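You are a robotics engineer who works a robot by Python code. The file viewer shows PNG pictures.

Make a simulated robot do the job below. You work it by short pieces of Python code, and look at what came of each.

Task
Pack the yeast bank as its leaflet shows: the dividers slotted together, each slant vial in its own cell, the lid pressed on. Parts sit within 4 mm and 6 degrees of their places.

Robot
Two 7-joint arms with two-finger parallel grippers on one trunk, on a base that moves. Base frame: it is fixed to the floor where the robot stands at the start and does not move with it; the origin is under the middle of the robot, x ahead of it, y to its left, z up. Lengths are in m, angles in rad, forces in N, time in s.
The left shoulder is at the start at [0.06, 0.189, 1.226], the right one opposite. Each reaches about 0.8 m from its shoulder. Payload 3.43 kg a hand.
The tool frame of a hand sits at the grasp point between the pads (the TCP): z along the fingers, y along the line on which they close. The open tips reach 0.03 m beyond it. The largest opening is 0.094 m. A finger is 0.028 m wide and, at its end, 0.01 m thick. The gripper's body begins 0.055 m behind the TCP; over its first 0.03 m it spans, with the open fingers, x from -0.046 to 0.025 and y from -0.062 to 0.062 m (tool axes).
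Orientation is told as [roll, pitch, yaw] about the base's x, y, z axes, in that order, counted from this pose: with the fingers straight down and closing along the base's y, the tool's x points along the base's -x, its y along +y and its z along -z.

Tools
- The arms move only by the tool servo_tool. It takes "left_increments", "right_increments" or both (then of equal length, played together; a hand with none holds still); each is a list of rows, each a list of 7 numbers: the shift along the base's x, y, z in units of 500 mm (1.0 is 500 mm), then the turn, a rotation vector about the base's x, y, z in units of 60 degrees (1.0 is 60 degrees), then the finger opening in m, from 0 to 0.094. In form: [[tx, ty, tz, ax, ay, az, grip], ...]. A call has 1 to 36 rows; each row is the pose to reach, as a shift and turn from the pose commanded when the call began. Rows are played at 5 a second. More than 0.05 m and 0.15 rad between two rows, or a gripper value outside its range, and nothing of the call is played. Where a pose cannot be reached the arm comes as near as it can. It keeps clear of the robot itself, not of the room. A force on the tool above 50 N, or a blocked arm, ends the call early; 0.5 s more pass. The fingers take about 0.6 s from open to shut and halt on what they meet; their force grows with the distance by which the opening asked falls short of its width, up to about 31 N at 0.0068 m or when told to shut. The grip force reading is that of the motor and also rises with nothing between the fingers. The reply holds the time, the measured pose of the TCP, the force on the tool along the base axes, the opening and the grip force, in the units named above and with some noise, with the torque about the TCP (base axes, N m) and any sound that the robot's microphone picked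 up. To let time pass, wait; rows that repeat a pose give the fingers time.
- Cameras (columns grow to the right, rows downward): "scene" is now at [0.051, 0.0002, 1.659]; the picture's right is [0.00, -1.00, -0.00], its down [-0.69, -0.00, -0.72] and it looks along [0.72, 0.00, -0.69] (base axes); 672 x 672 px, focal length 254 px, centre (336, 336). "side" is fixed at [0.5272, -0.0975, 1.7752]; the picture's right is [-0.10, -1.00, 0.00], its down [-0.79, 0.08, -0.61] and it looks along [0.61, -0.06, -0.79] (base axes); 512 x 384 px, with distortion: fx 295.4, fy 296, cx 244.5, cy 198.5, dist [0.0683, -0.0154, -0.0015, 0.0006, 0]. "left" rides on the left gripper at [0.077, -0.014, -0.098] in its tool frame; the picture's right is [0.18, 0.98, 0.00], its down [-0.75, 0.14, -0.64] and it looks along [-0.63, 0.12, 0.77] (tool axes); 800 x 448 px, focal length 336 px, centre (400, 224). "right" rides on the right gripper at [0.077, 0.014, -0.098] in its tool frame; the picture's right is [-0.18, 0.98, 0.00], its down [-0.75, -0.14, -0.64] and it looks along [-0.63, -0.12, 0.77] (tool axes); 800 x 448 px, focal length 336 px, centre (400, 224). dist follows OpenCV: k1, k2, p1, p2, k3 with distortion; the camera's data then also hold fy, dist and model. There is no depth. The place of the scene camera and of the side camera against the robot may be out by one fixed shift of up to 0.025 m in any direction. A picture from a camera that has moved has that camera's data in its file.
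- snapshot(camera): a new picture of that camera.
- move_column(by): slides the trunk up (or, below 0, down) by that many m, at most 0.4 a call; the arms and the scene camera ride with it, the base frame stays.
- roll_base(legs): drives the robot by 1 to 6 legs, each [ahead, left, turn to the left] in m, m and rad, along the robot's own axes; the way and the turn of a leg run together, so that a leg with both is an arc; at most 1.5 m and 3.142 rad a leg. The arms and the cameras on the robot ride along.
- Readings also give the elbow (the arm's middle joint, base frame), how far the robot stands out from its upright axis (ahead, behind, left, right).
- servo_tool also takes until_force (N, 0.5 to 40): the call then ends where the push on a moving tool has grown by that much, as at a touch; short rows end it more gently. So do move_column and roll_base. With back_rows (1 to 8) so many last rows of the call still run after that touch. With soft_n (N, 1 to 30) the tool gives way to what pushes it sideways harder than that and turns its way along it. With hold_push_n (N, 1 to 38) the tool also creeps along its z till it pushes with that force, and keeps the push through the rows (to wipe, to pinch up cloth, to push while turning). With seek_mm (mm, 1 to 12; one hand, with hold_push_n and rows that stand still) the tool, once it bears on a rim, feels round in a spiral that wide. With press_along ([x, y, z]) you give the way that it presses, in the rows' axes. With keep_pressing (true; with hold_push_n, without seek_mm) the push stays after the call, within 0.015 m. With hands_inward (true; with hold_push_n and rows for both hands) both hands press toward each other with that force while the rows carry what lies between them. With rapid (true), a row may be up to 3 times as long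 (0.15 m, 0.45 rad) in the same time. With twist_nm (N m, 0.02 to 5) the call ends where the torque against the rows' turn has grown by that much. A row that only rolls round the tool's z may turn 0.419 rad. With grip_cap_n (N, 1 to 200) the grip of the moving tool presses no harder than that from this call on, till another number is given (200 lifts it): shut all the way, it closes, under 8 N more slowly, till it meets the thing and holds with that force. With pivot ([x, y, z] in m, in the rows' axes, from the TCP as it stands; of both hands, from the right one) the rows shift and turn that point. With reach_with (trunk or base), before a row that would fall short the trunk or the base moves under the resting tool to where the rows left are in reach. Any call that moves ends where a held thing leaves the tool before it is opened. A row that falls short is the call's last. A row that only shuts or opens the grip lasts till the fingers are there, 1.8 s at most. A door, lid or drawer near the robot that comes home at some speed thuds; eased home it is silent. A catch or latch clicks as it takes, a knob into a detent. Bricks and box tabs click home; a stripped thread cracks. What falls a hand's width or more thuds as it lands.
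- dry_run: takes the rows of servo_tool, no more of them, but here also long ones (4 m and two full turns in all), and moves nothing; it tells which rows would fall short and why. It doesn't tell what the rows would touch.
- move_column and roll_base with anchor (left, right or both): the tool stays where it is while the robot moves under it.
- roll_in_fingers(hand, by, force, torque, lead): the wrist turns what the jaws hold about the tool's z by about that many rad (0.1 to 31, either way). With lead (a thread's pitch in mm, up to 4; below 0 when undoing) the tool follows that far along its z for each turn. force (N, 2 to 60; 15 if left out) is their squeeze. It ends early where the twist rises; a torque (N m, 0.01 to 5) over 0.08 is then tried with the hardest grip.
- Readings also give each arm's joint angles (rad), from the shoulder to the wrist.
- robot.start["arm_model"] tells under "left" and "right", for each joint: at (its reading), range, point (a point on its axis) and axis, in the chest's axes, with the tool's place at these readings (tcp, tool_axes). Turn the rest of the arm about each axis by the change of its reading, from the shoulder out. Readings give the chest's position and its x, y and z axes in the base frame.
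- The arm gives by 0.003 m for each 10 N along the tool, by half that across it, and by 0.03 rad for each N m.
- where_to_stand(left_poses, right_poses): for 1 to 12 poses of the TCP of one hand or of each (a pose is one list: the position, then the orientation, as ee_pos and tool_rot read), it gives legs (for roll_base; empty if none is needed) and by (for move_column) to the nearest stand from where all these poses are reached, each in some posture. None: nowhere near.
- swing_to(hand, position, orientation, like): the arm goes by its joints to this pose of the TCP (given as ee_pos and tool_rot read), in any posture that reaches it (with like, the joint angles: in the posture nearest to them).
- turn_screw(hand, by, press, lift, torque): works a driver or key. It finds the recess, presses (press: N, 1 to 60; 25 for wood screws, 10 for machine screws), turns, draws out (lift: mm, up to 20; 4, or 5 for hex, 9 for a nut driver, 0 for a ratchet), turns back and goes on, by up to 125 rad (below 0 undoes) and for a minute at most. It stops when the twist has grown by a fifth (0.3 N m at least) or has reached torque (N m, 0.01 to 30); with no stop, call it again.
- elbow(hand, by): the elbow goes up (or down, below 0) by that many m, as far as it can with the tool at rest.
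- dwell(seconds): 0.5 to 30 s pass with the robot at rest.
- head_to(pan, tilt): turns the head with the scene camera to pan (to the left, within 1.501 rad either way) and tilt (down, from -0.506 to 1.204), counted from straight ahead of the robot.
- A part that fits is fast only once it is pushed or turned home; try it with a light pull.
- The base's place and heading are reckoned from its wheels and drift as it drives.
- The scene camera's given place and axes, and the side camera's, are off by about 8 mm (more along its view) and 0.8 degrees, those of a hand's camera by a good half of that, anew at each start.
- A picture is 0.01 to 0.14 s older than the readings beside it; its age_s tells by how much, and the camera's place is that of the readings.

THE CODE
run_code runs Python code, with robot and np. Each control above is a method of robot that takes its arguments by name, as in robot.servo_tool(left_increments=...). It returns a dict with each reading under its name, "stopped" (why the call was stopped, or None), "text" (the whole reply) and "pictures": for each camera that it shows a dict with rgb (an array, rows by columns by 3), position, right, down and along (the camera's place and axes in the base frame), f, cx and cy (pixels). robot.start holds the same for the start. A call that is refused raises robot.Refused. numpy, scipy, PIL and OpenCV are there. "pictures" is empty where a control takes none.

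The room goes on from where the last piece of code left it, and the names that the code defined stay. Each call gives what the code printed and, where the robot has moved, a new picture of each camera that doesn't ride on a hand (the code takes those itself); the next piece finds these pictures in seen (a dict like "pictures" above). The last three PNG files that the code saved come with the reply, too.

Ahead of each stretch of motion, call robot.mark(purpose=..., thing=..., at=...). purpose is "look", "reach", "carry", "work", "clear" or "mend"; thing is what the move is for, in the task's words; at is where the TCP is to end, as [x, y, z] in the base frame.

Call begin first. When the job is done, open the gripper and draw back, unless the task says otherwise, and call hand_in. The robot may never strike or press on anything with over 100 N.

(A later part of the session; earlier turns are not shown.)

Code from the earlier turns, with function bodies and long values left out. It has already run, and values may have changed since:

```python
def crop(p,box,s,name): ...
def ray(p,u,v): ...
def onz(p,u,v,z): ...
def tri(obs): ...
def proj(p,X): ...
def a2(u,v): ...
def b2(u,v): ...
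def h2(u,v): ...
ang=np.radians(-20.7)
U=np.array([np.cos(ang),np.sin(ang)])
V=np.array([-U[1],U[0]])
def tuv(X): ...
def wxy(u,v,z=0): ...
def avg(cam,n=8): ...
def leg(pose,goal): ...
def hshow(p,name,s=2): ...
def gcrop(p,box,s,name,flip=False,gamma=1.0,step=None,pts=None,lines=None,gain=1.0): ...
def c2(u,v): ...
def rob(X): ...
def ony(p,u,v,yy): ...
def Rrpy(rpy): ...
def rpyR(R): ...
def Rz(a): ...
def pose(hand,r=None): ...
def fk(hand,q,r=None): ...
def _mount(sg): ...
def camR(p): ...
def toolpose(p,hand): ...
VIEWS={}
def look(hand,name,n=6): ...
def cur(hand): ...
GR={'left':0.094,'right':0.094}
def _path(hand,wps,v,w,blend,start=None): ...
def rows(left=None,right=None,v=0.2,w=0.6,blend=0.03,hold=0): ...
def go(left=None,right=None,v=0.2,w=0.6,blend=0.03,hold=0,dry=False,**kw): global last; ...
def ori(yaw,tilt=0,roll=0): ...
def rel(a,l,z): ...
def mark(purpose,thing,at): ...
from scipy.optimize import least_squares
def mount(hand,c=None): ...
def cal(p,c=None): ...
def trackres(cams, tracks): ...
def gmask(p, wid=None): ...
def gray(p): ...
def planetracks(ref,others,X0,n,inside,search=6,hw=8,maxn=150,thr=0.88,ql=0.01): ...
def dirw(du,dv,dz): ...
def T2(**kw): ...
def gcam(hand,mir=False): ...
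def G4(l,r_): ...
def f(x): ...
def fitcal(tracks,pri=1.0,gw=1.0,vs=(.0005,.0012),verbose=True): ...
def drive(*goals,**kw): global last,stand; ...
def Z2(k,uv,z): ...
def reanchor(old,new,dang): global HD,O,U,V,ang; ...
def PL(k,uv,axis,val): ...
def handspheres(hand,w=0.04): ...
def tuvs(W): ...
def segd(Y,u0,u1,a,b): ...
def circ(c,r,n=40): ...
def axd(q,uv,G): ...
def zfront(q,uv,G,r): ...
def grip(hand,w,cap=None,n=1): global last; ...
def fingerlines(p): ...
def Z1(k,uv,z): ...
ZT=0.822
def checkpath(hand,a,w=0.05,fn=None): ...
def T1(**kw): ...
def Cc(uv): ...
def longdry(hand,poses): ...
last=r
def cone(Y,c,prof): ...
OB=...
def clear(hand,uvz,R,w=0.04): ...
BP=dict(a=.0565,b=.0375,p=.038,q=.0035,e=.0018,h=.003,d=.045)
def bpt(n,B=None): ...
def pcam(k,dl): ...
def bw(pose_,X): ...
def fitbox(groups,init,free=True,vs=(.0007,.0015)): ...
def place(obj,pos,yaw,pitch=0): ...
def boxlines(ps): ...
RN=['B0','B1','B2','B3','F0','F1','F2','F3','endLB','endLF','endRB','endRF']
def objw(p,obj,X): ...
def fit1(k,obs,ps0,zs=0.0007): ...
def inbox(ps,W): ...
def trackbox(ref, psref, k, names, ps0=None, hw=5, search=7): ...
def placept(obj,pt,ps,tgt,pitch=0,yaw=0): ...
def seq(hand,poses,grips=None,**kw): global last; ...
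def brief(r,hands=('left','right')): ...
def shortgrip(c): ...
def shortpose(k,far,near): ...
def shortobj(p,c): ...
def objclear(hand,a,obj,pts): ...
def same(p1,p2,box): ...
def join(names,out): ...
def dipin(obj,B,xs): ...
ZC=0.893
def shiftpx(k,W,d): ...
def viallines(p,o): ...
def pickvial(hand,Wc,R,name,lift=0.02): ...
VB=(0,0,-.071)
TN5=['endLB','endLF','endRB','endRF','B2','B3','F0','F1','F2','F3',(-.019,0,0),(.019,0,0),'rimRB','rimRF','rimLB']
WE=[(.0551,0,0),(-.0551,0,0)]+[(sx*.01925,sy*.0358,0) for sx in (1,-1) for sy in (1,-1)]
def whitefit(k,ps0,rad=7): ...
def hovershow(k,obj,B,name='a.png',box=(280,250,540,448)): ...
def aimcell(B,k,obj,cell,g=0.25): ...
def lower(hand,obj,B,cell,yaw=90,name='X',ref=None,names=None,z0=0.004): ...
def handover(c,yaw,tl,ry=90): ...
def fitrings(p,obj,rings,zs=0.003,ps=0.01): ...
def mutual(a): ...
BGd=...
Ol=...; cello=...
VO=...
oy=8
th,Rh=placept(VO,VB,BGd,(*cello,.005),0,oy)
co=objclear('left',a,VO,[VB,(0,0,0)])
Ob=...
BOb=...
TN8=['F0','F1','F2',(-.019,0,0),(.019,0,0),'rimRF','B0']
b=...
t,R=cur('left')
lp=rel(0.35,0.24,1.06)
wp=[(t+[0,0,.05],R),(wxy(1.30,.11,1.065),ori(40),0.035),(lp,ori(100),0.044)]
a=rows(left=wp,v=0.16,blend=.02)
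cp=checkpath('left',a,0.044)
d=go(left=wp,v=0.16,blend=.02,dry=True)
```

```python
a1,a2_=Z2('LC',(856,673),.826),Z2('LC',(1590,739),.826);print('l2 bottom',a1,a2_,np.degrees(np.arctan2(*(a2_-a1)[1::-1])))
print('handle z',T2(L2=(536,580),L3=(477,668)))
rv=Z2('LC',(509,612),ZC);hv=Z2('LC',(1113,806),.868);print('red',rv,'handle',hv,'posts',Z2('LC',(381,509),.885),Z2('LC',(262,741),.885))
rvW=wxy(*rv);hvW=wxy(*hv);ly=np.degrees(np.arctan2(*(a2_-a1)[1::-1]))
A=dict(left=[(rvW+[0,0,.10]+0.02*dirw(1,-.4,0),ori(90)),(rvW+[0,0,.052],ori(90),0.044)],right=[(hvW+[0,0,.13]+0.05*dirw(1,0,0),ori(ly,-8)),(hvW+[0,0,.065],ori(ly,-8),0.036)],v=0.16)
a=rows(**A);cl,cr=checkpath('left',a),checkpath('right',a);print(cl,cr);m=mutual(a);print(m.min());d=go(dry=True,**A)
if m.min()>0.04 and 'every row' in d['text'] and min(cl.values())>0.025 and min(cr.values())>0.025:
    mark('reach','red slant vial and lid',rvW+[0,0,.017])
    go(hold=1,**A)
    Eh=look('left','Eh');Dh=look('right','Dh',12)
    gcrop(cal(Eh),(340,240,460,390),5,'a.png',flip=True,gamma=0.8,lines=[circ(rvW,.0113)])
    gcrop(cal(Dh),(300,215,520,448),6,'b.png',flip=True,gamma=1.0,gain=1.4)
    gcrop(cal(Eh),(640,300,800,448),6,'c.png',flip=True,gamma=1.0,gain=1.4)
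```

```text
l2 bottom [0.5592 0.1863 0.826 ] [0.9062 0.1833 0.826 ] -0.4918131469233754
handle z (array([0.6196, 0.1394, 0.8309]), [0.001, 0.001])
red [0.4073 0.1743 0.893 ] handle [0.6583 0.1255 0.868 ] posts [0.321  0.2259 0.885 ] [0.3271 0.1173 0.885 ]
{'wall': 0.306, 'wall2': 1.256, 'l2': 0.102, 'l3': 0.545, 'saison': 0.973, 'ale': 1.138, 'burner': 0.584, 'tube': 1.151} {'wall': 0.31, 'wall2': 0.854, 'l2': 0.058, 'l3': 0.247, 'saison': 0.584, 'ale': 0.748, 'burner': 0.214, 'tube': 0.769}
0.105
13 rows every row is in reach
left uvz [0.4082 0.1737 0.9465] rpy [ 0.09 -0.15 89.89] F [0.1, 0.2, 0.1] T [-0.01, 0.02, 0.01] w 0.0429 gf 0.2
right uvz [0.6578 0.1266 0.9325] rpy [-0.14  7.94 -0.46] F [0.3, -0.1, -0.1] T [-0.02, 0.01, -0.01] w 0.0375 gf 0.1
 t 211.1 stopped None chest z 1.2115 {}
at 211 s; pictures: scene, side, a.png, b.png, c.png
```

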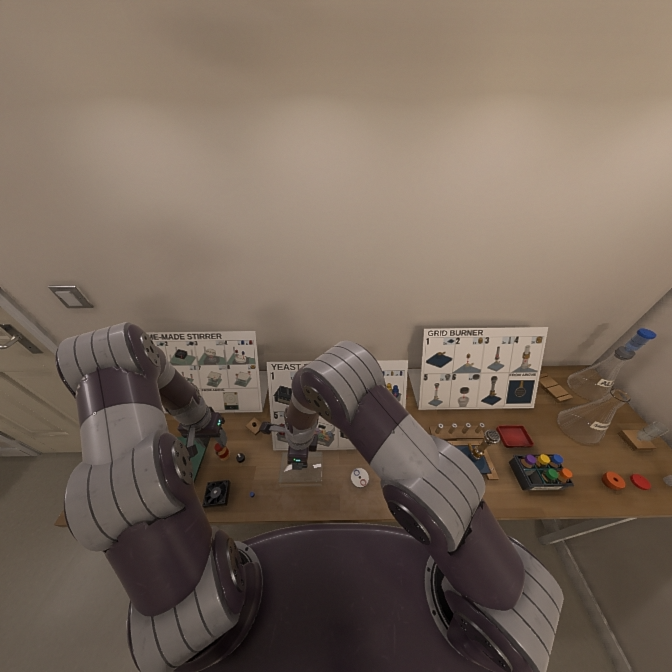

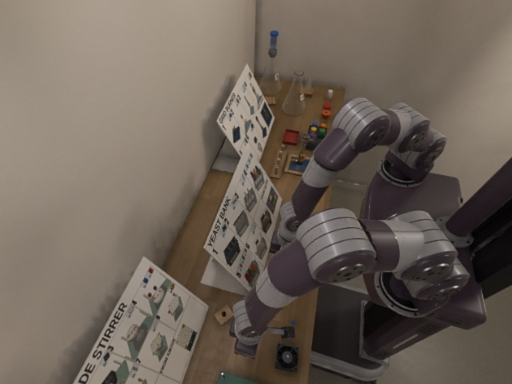

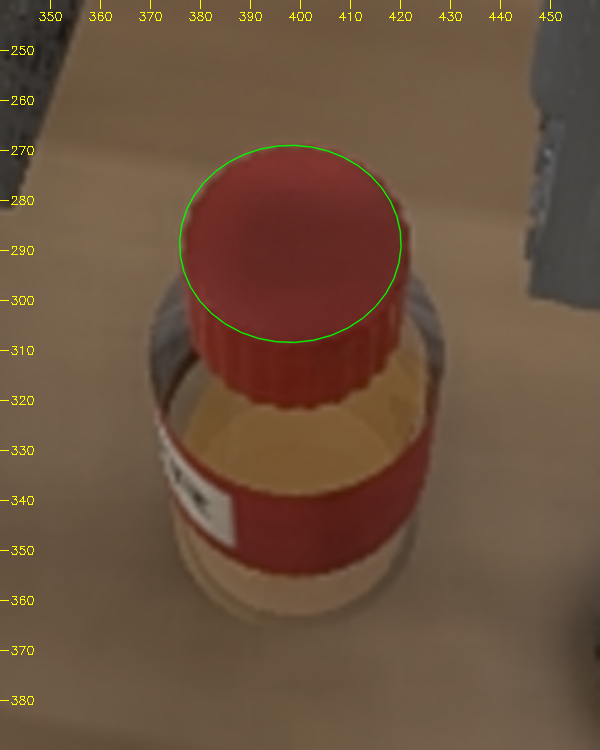

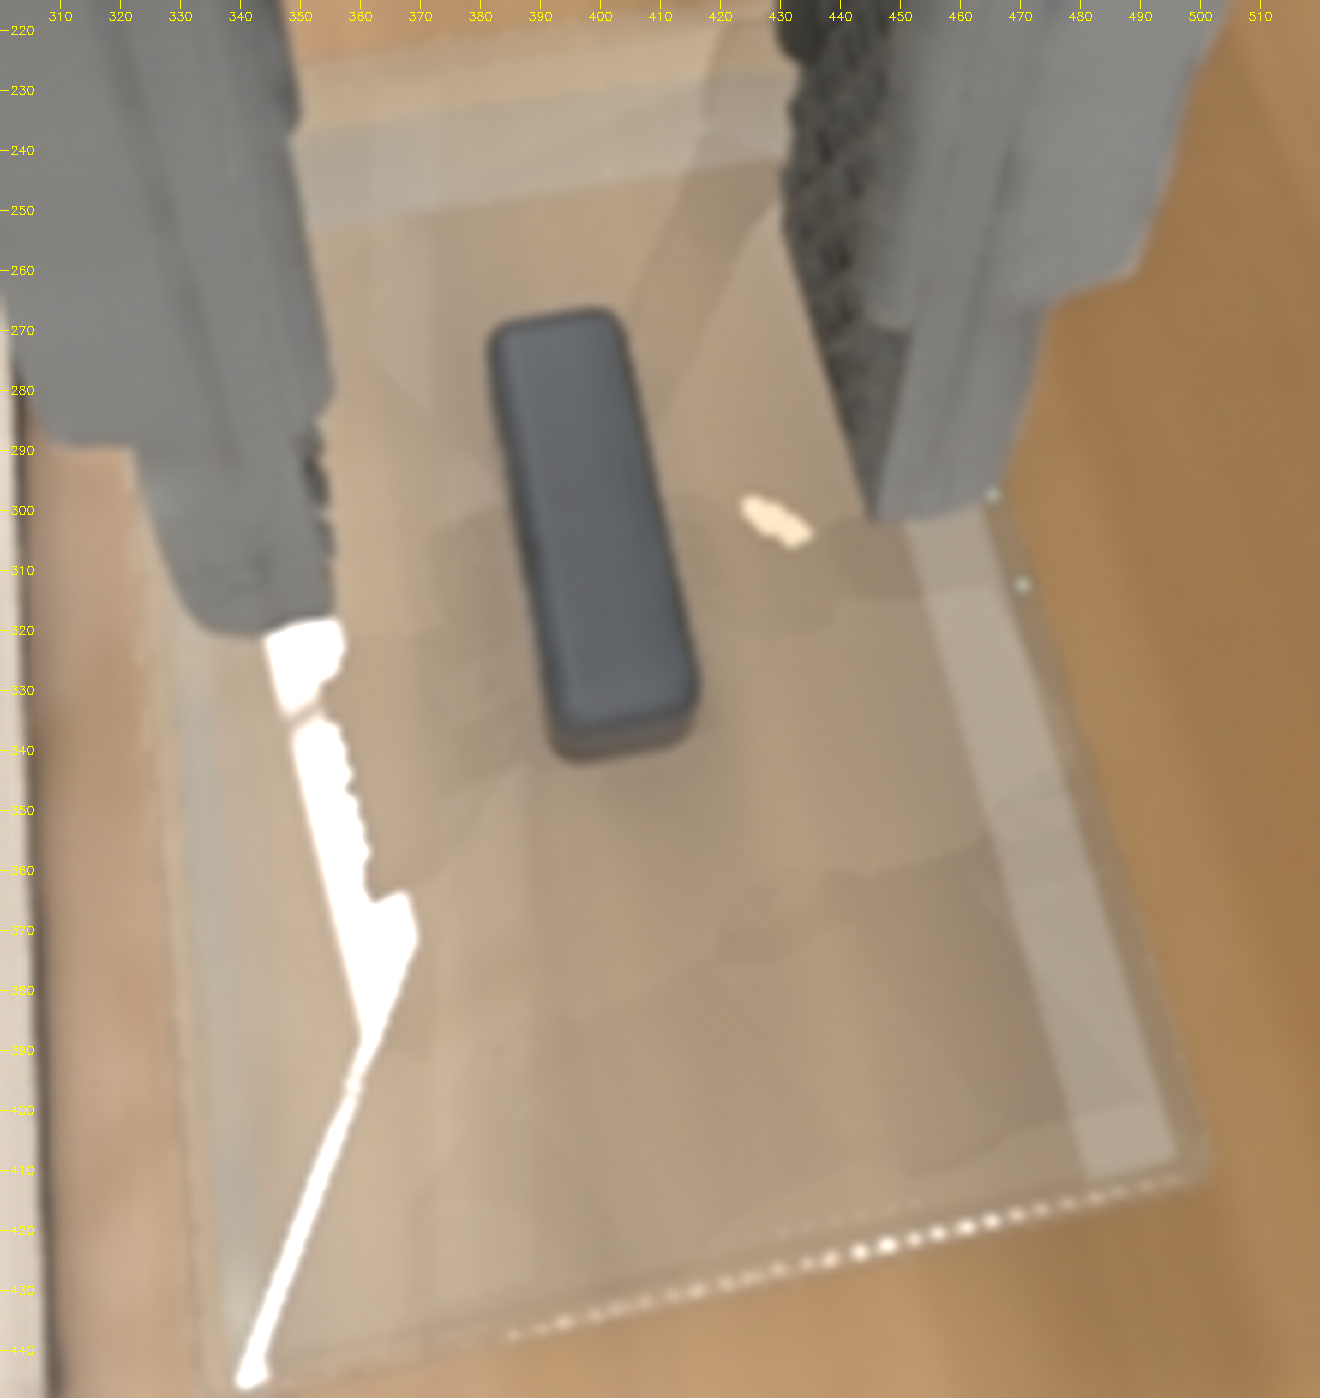

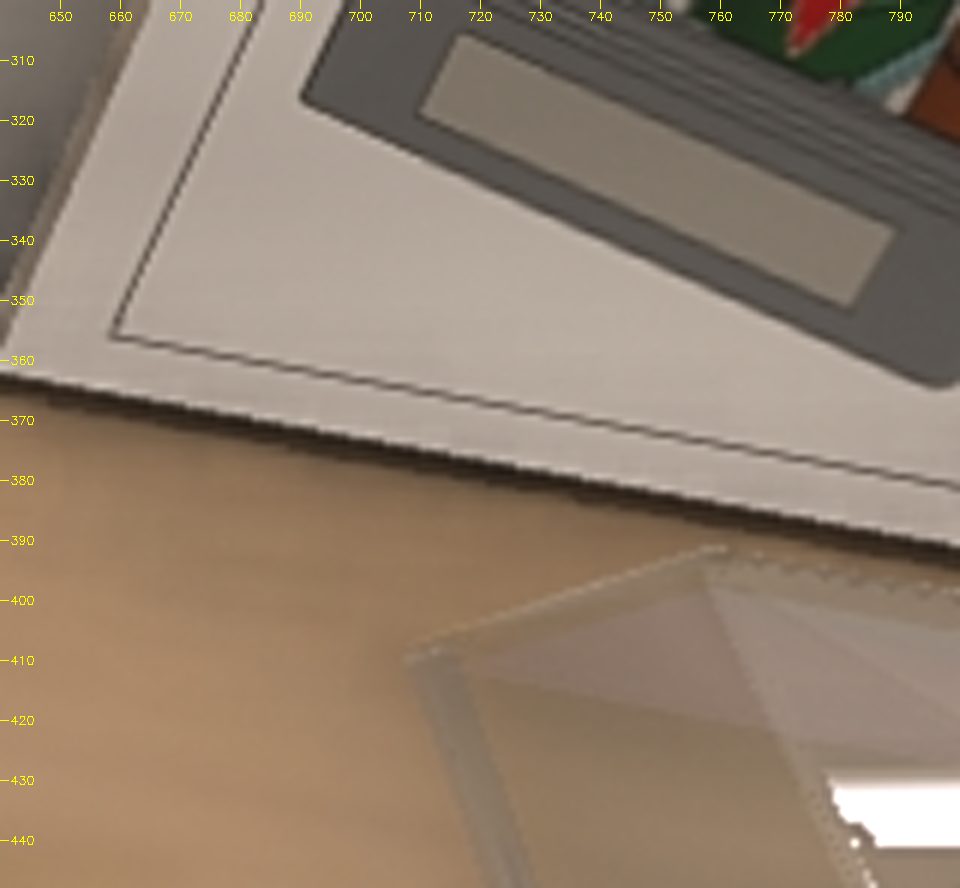

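```python
import inspect
hshow(VIEWS['Dh'],'a.png');hshow(VIEWS['Eh'],'b.png');hshow(VIEWS['LC'],'c.png')
print(BP, WE, RN, TN5)
print(T1(Dh=(398,300),LC=(556.5,403)))
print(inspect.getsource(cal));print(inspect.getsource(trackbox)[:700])
```

```text
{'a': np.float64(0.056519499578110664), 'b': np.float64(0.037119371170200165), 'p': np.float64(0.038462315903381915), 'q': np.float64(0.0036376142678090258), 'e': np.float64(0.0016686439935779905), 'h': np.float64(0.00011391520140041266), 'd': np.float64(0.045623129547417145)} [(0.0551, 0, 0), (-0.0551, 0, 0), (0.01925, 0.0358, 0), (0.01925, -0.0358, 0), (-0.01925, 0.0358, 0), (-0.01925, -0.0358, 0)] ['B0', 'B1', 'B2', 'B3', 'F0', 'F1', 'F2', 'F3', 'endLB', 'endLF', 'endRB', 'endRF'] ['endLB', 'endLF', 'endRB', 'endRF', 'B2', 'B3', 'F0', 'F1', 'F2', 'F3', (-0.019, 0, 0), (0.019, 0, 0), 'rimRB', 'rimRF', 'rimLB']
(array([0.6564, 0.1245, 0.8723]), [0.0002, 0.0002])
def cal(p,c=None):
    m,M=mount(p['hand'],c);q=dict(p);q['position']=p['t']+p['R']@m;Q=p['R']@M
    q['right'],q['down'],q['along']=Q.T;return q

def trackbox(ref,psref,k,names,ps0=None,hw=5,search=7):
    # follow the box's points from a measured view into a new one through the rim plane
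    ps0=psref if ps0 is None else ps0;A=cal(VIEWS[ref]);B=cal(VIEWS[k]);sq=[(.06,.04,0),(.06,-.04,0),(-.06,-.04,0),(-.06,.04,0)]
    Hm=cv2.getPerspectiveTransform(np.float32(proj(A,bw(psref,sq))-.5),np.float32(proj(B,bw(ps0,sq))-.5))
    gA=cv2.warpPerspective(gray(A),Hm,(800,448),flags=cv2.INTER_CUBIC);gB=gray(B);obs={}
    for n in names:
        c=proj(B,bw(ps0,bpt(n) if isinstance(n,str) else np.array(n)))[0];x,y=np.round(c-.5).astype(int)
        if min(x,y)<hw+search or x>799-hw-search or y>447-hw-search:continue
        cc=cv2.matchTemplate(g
at 211 s; pictures: a.png, b.png, c.png
```

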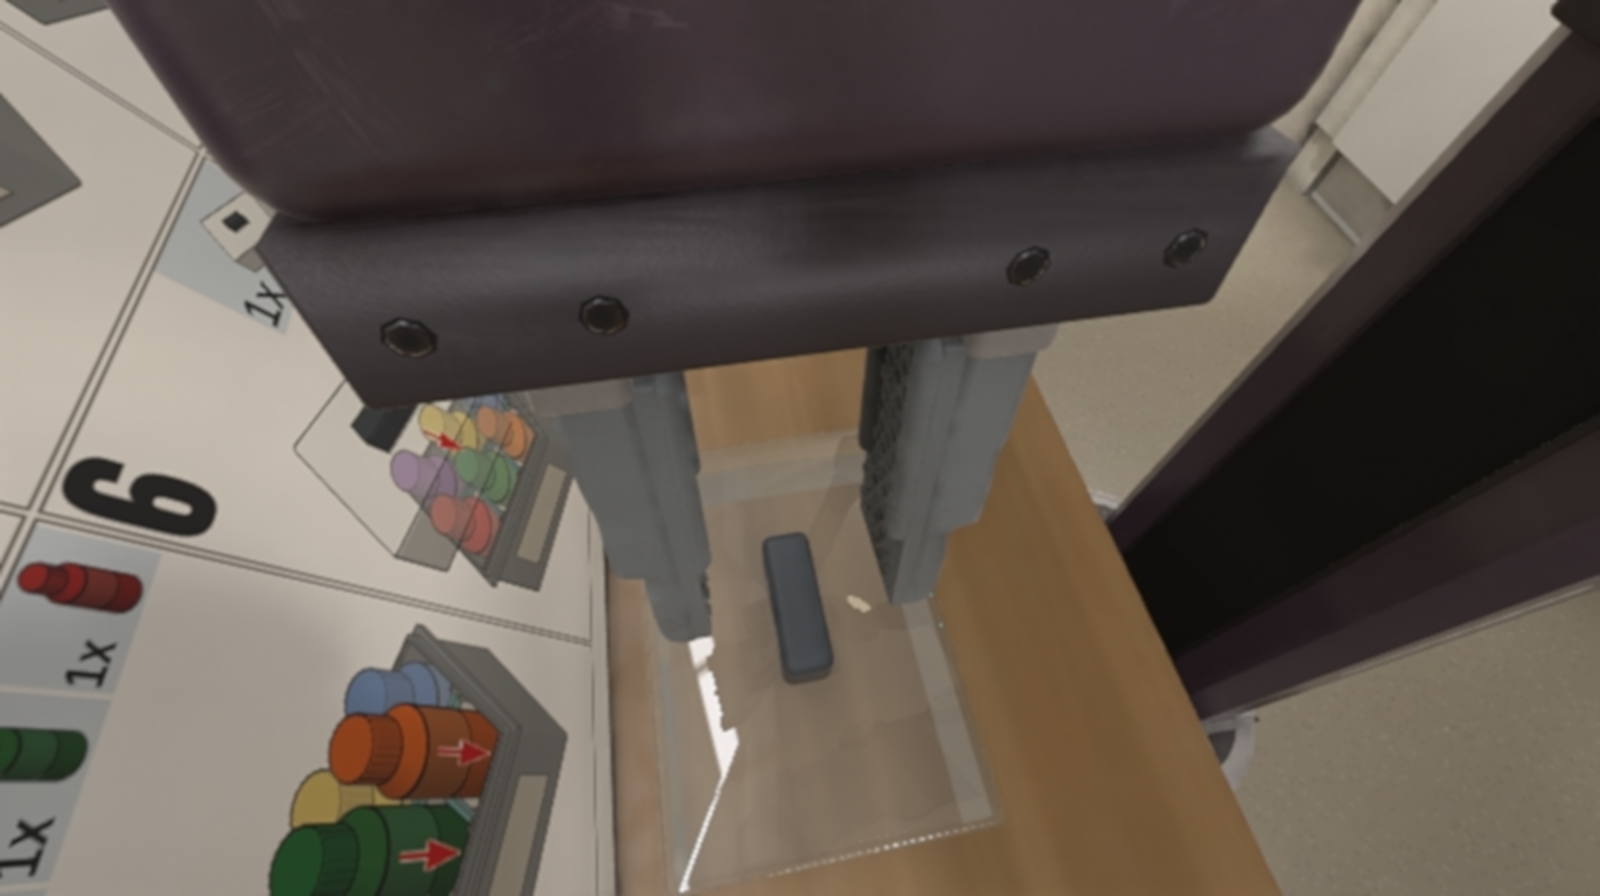

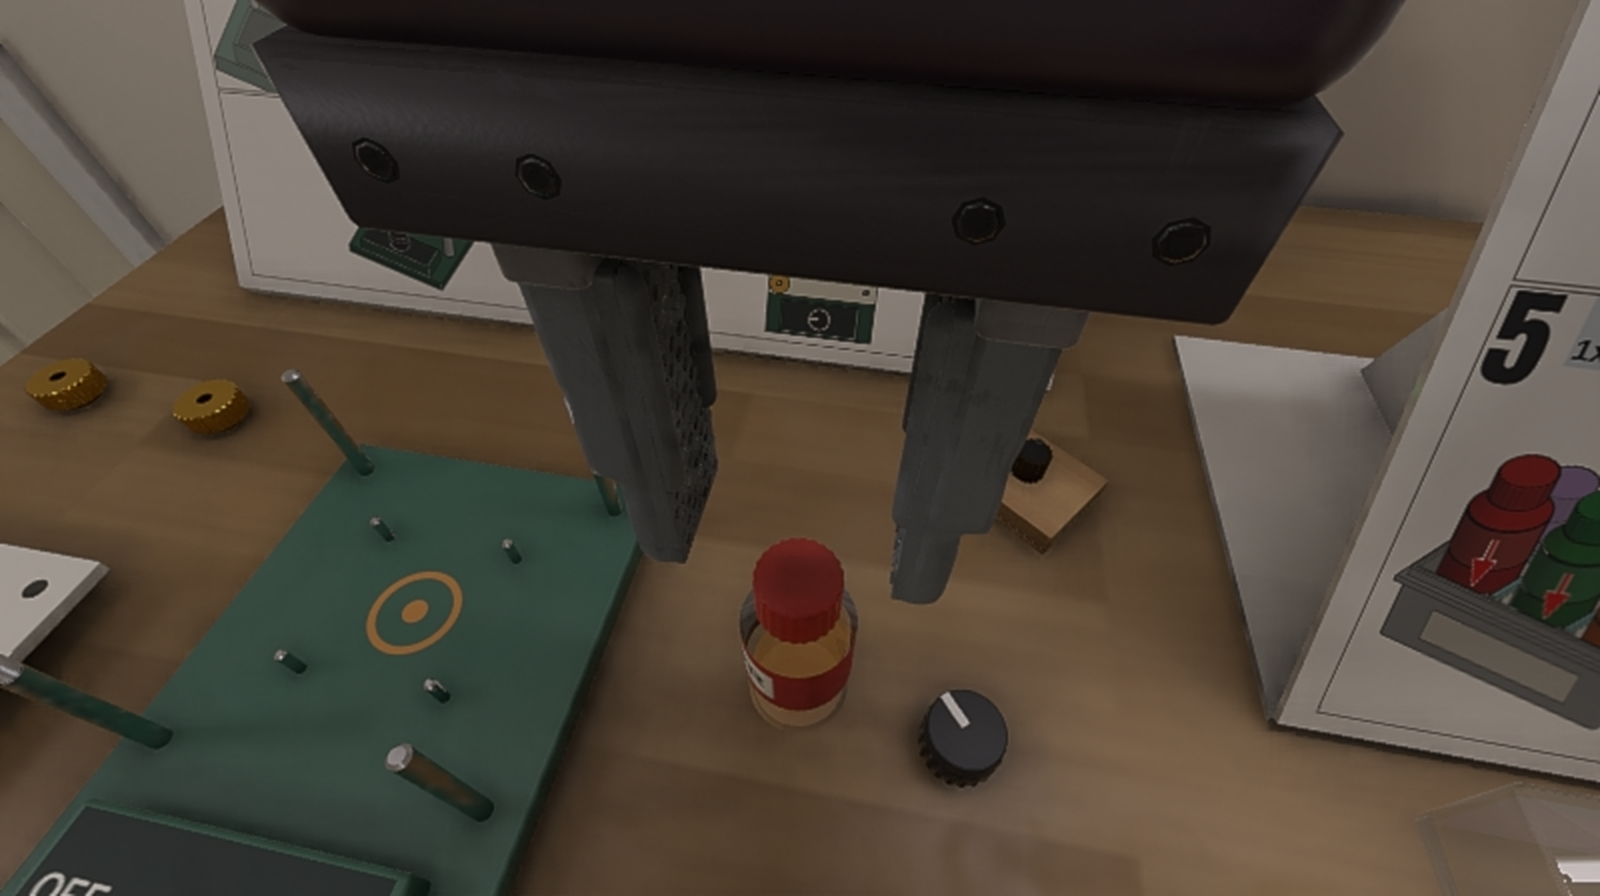

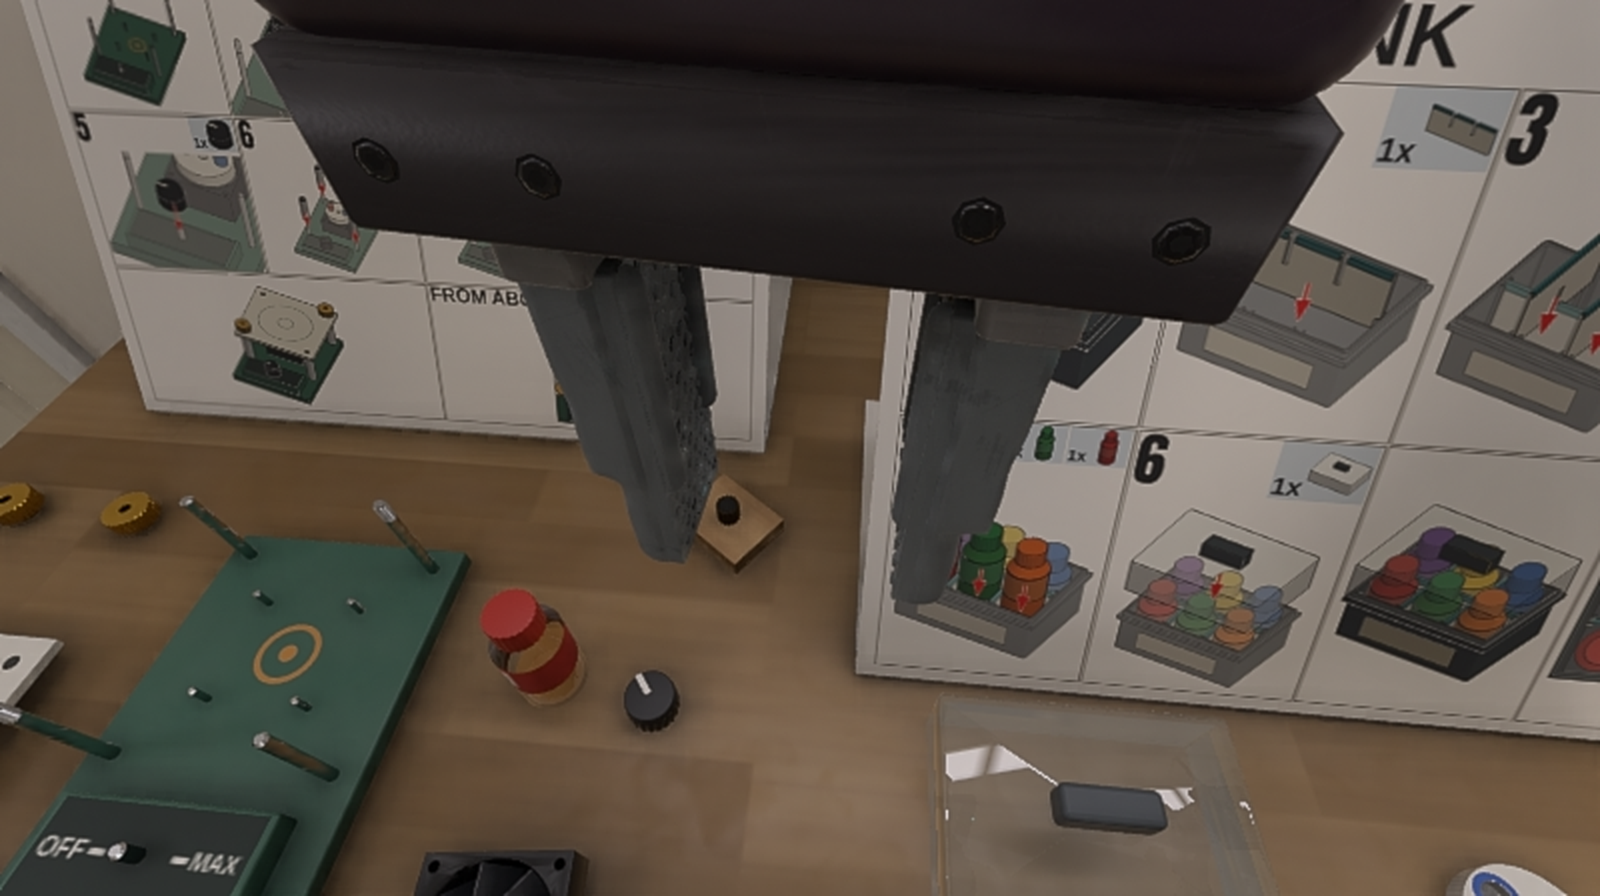

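```python
gcrop(cal(VIEWS['Dh']),(310,200,520,448),4,'a.png',flip=True,gamma=1.0,gain=1.3)
gcrop(cal(VIEWS['LC']),(450,335,650,448),7,'b.png',flip=True,gamma=1.0,gain=1.6)
hshow(VIEWS['RC'],'c.png')
```

```text
at 211 s; pictures: a.png, b.png, c.png
```

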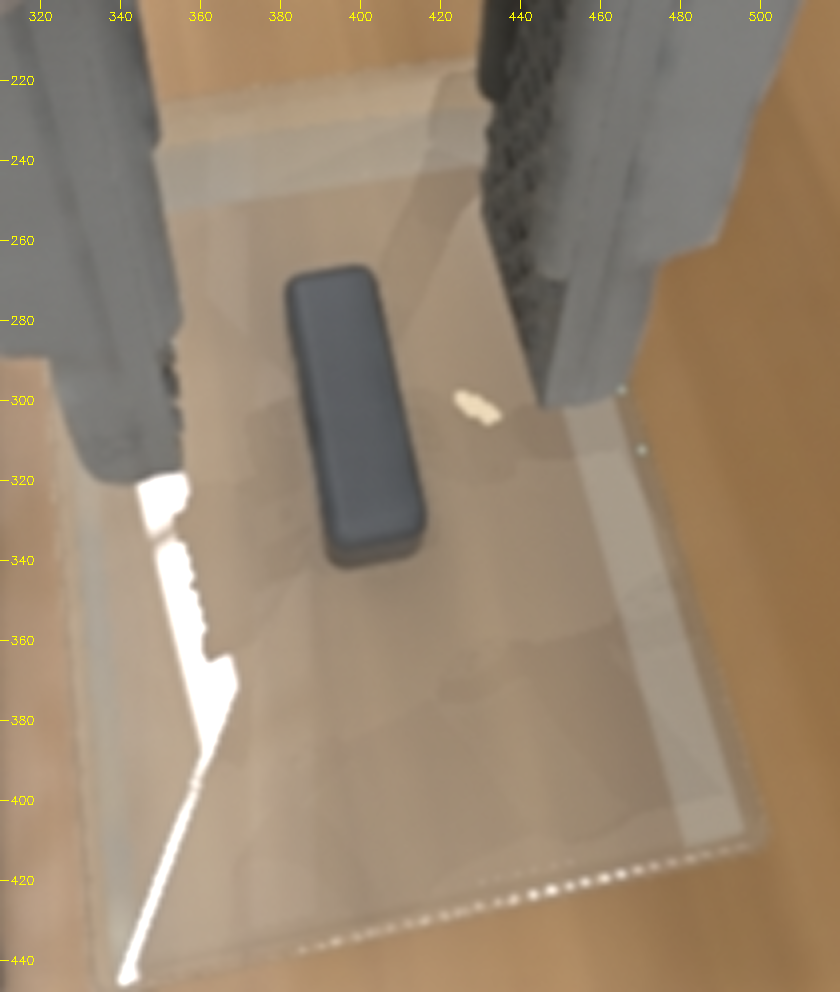

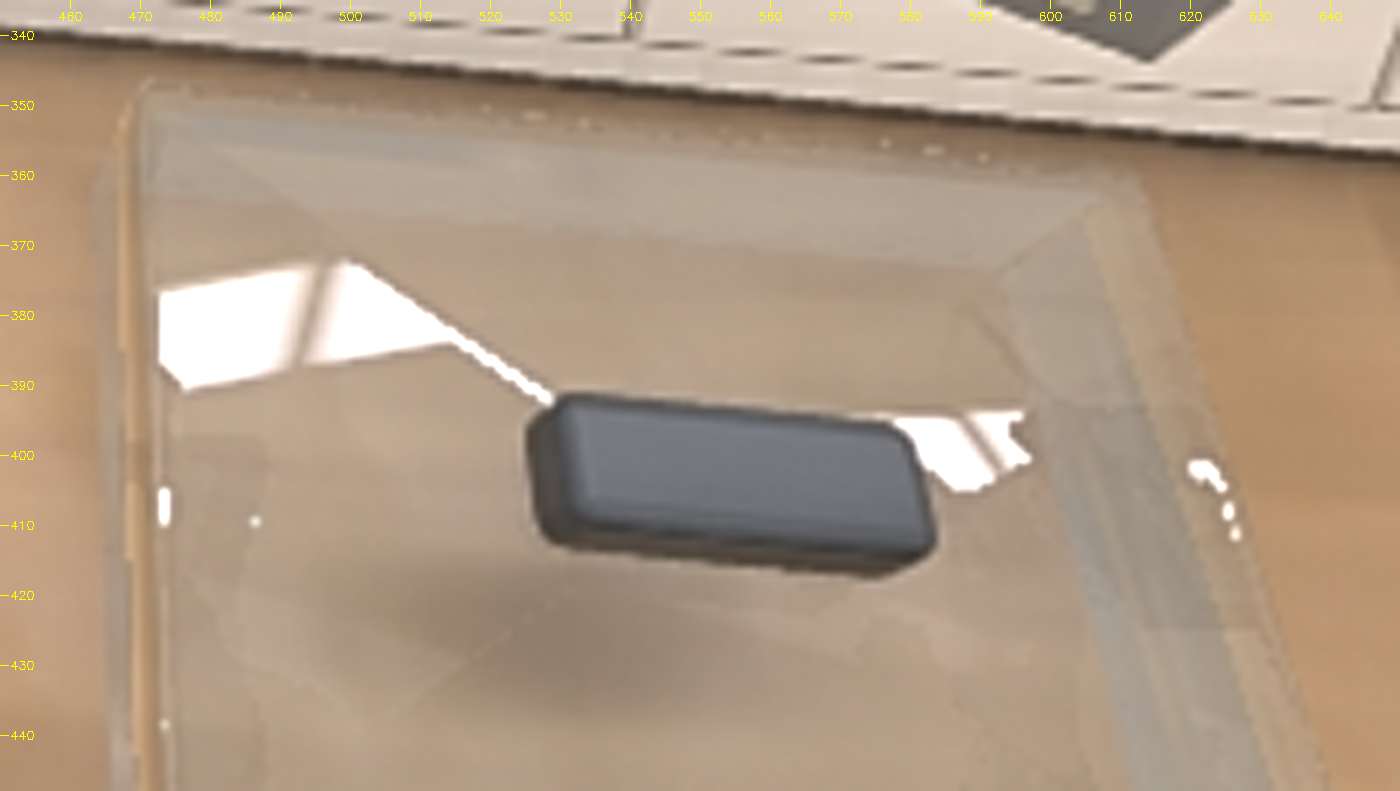

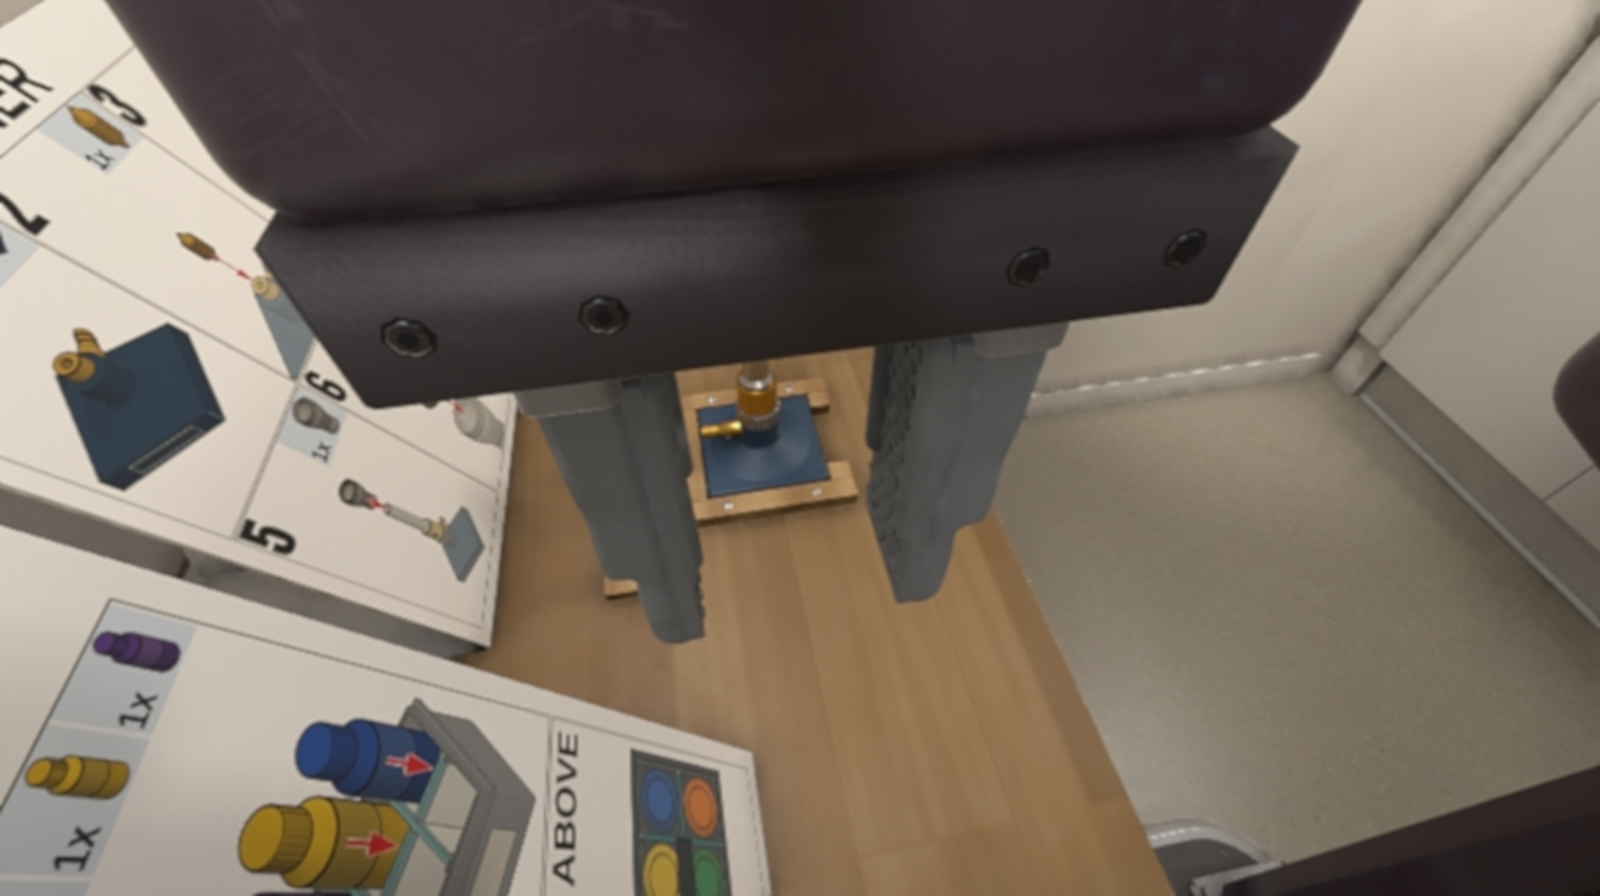

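```python
def linedist(q,A,Bp,pts):
    a,b=[800,448]-proj(q,np.array([A,Bp]));t=(b-a)/np.linalg.norm(b-a);d=np.array(pts,float)-a;return d[:,0]*t[1]-d[:,1]*t[0]
def ledge_(L,n):
    part,side=n.split('_')
    a,b,z={'ht':(L['ha'],L['hb'],L['hh']),'hb':(L['ha'],L['hb'],0.0005),'t':(L['a'],L['b'],-0.0005),'b':(L['a'],L['b'],-L['H']),'bi':(L['a']-L['w'],L['b']-L['w'],-L['H'])}[part]
    return np.array({'L':[(-a,-b,z),(-a,b,z)],'R':[(a,-b,z),(a,b,z)],'F':[(-a,-b,z),(a,-b,z)],'B':[(-a,b,z),(a,b,z)]}[side])
OBL={'Dh':{'ht_B':[(381.3,273),(391,335)],'ht_F':[(404,270),(416.5,328)],'ht_R':[(392.5,266.8)],'ht_L':[(404,335.5)],'hb_L':[(404,341)],
 't_R':[(351,225.7),(428,214.5)],'t_L':[(400,435.5),(495,413)],'t_F':[(502.5,408),(469,301)],'t_B':[(324.5,320),(333,440)],'bi_R':[(354,253),(430,241.5)],'bi_F':[(451,303),(481,410)]},
 'LC':{'ht_B':[(535,391.2),(575,395.2)],'ht_L':[(530,398),(532,408)],'ht_R':[(581,400),(583.5,410)],'ht_F':[(540,411),(578,415)],'hb_L':[(525.2,398),(526.5,409)],'hb_F':[(535,413.8),(572,417.4)],
 't_B':[(475,347.2),(600,357.8)],'t_R':[(614,364),(640,445)],'t_L':[(467.5,360),(469,440)],'b_L':[(463.3,365),(465.5,440)],'bi_B':[(480,363.5),(590,373.8)],'bi_R':[(593,378),(612,446)]}}
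KN=['a','b','H','w','ha','hb','hh']
def unp(x):return x[:4],dict(zip(KN,x[4:11])),x[11:14]
def f(x):
    ps,L,d=unp(x);r=[]
    for k,ob in OBL.items():
        q=cal(VIEWS[k])
        for n,pts in ob.items(): r+=list(linedist(q,*(bw(ps,ledge_(L,n))+(d if k=='LC' else 0)),pts)/.5)
    return np.r_[r,d/.0012,(L['w']-.002)/.0005,(ps[2]-L['H']-ZT)/.0015]
x0=np.r_[wxy(.657,.125,.86),ang,.061,.042,.038,.002,.018,.006,.012,0,0,0]
s=least_squares(f,x0,x_scale=1e-3,loss='soft_l1');LPS,LD,d=unp(s.x)
print(tuv(LPS[:3]),np.degrees(LPS[3]-ang),{k:round(v*1e3,1) for k,v in LD.items()},d*1e3,np.sqrt((s.fun**2).mean())*.5)
print(np.round(s.fun*.5,1))
print(np.sqrt(np.diag(np.linalg.inv(s.jac.T@s.jac)))*1e3)
t,R=cur('right');print(tuv(t),np.degrees(rpyR(R)),np.degrees(ang))
```

```text
[0.6569 0.1242 0.8571] -0.04938309155199609 {'a': np.float64(61.9), 'b': np.float64(42.4), 'H': np.float64(36.5), 'w': np.float64(2.1), 'ha': np.float64(19.3), 'hb': np.float64(6.7), 'hh': np.float64(14.0)} [-1.042   0.5559  2.9707] 0.8023878990371657
[-0.1  1.   0.1  0.2 -0.9  0.4 -0.3  0.5  0.6  0.2 -0.7 -0.1 -0.1 -0.2 -0.2 -0.3  0.2 -0.1  0.   0.2 -0.3  0.1 -0.4 -0.  -0.2 -0.3 -0.8 -0.7 -0.4  0.5  0.4
  0.2  0.1  0.3 -0.4  2.   4.2 -0.1  0.3  0.3 -0.5  0.7 -0.1 -0.4  0.2  1.2  0.1 -0.5]
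[0.4965 0.4004 1.9252 2.3836 0.5947 0.4451 1.0676 0.3954 0.2419 0.148  0.6978 0.847  0.5431 1.4072]
[0.6578 0.1266 0.9325] [ -0.137    7.9442 -24.9112] -24.45
at 211 s; pictures: none, as the robot has not moved
```

```python
Wc=shiftpx('Eh',rvW,(1.2,0.3));gv=Wc+[0,0,0.0168]
RL_=ori(-0.05,-8);tip=wxy(0.6565,0.1243,0.862);gl=tip-RL_@np.array([0,0,.03])
print(tuv(gv),tuv(gl))
r=go(left=[(gv,ori(90))],right=[(gl,RL_)],v=0.06,dry=True)
mark('reach','red slant vial and lid handle',gv)
go(left=[(gv,ori(90))],right=[(gl,RL_)],v=0.06)
tl,Rl=cur('left');tr,Rr=cur('right');el=gv-tl;er=gl-tr;print(el*1e3,er*1e3)
p=look('left','Eo');q=look('right','Do')
gcrop(cal(p),(280,170,520,400),3,'a.png',flip=True,gain=1.5,lines=[circ(Wc,.0113)])
gcrop(cal(q),(280,170,520,400),3,'b.png',flip=True,gain=1.2,lines=[bw(LPS,ledge_(LD,'ht_'+s_)) for s_ in 'LRFB'])
join(['a.png','b.png'],'c.png')
```

```text
[0.4079 0.1742 0.9098] [0.6607 0.1243 0.8917]
6 rows every row is in reach
left uvz [0.4075 0.1757 0.9091] rpy [-0.08  0.02 90.1 ] F [-0.9, -0.2, 0.0] T [-0.01, -0.01, -0.01] w 0.0429 gf 0.1
right uvz [0.6616 0.1246 0.8914] rpy [0.17 7.81 0.14] F [-0.6, -0.1, 0.0] T [0.04, -0.02, -0.04] w 0.0375 gf 0.1
 t 212.6 stopped None chest z 1.2115 {}
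[-0.2081 -1.4763  0.7491] [-0.9734  0.1626  0.3448]
at 213 s; pictures: scene, side, c.png
```

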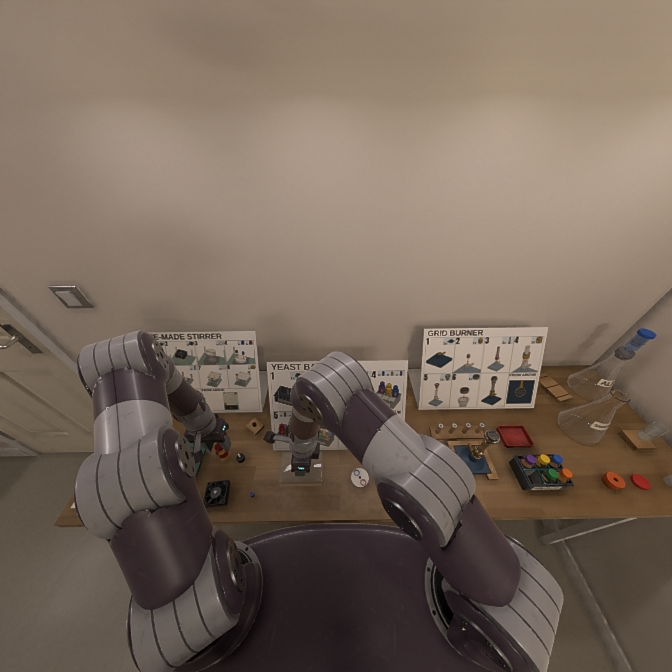

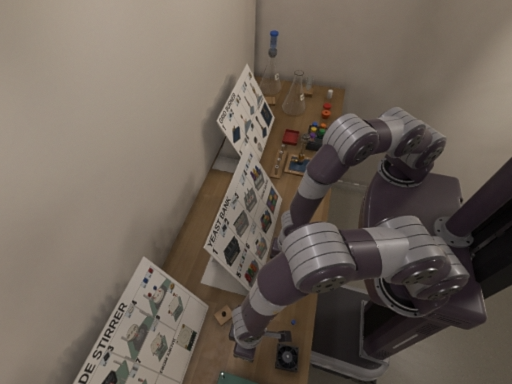

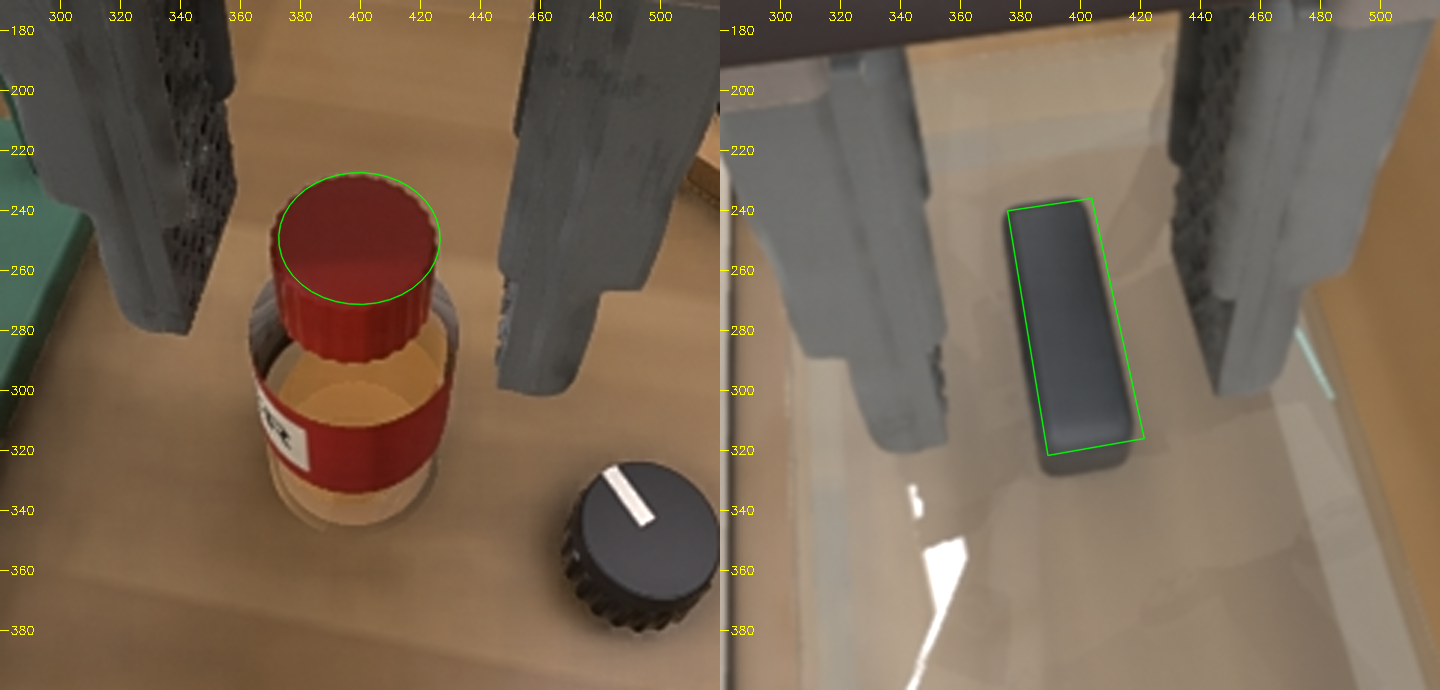

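```python
Wc=shiftpx('Eo',Wc,(-2,0.3));gv=Wc+[0,0,0.0168];el=gv-tl;print(el*1e3)
def both(dl,dr,gl_,gr_,n=2,**kw):
    global last
    r=robot.servo_tool(left_increments=[[*map(float,np.array(dl)/.5),0,0,0,gl_]]*n,right_increments=[[*map(float,np.array(dr)/.5),0,0,0,gr_]]*n,**kw)
    last=r;GR['left']=gl_;GR['right']=gr_;brief(r,['left','right']);return r
both(0.6*el,dirw(-.0003,.0004,0),0.0,0.0,grip_cap_n=200)
p=look('left','Eg');q=look('right','Dg')
VE=dict(o=p['R'].T@(Wc-p['t']),R=p['R'].T@Rz(rpyR(p['R'])[2]));print('cap in tool',VE['o']*1e3);VE['o'][1]=0
LO=dict(o=q['R'].T@(LPS[:3]-q['t']),R=q['R'].T@Rz(LPS[3]));print('lid in tool',LO['o']*1e3)
def lidlines(p,o,L=None,parts=('ht','t','bi')): return [objw(p,o,ledge_(L or LD,a+'_'+s_)) for a in parts for s_ in 'LRFB']
gcrop(cal(p),(280,170,520,400),3,'a.png',flip=True,gain=1.5,lines=viallines(p,VE))
gcrop(cal(q),(270,160,570,448),4,'b.png',flip=True,gain=1.2)
```

```text
[-1.0616 -1.4262  0.7491]
Traceback (most recent call last):
  File "code87", line 6, in <module>
    both(0.6*el,dirw(-.0003,.0004,0),0.0,0.0,grip_cap_n=200)
    ~~~~^^^^^^^^^^^^^^^^^^^^^^^^^^^^^^^^^^^^^^^^^^^^^^^^^^^^
  File "code87", line 4, in both
    r=robot.servo_tool(left_increments=[[*map(float,np.array(dl)/.5),0,0,0,gl_]]*n,right_increments=[[*map(float,np.array(dr)/.5),0,0,0,gr_]]*n,**kw)
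Refused: row 1 steps farther than a row can; nothing moved
at 213 s; pictures: scene, side
```

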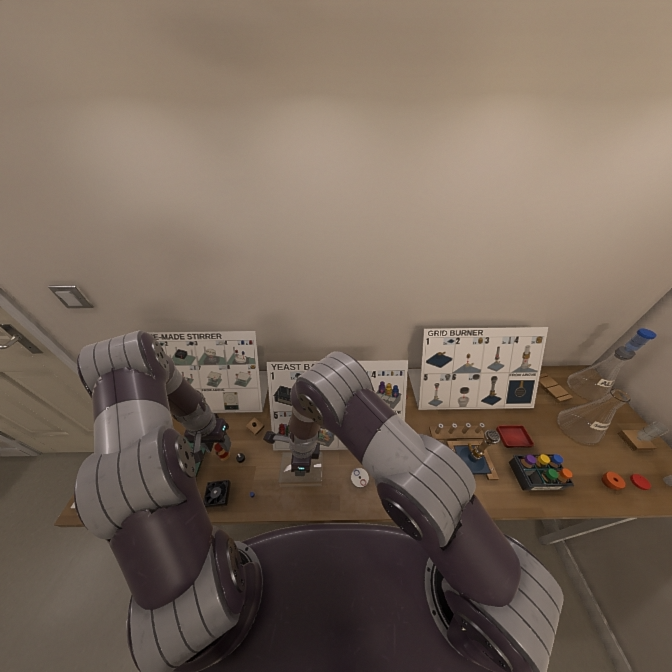

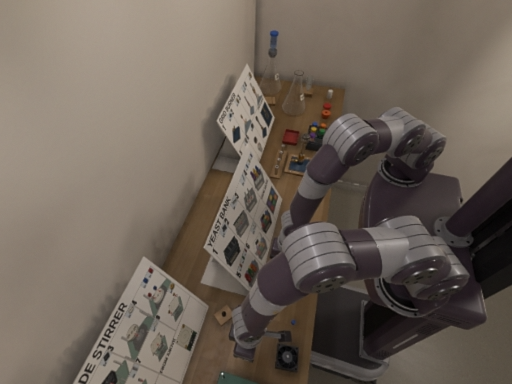

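```python
print(dirw(-.0003,.0004,0), el)
def dw(du,dv,dz): return np.r_[du*U+dv*V,dz]
print(dw(-.0003,.0004,0)); print(OB)
```

```text
[-0.2151  0.9766  0.    ] [-0.0011 -0.0014  0.0007]
[-0.0001  0.0005  0.    ]
{'saison': ((1.574, 0.245), [(0.056, 0.82), (0.056, 0.845), (0.02, 0.97), (0.022, 1.025), (0, 1.026)]), 'ale': ((1.72, 0.405), [(0.056, 0.82), (0.056, 0.845), (0.021, 0.97), (0.025, 1.035), (0.018, 1.04), (0.018, 1.13), (0, 1.131)]), 'burner': ((1.174, 0.147), [(0.018, 0.82), (0.018, 0.997), (0, 0.998)]), 'tube': ((1.74, 0.19), [(0.02, 0.82), (0.02, 0.93), (0, 0.931)])}
at 213 s; pictures: none, as the robot has not moved
```

```python
both(0.6*el,dw(-.0003,.0004,0),0.0,0.0,grip_cap_n=200)
p=look('left','Eg');q=look('right','Dg')
VE=dict(o=p['R'].T@(Wc-p['t']),R=p['R'].T@Rz(rpyR(p['R'])[2]));print('cap in tool',VE['o']*1e3);VE['o'][1]=0
LO=dict(o=q['R'].T@(LPS[:3]-q['t']),R=q['R'].T@Rz(LPS[3]));print('lid in tool',LO['o']*1e3)
def lidlines(p,o,L=None,parts=('ht','t','bi')): return [objw(p,o,ledge_(L or LD,a+'_'+s_)) for a in parts for s_ in 'LRFB']
gcrop(cal(p),(280,170,520,400),3,'a.png',flip=True,gain=1.5,lines=viallines(p,VE))
gcrop(cal(q),(270,160,570,448),4,'b.png',flip=True,gain=1.2)
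```

```text
left uvz [0.4082 0.1753 0.9081] rpy [-0.05  0.02 90.13] F [-0.7, 0.5, 0.3] T [0.01, -0.01, 0.01] w 0.0218 gf 30.7
right uvz [0.6611 0.1245 0.8923] rpy [ 0.16  8.17 -0.  ] F [0.5, 1.6, 0.7] T [0.0, -0.02, -0.02] w 0.0132 gf 30.7
 t 213.1 stopped None chest z 1.2115 {}
cap in tool [ 1.3442  1.1307 15.0661]
lid in tool [-0.8036 -0.3196 35.4239]
at 213 s; pictures: scene, side, a.png, b.png
```

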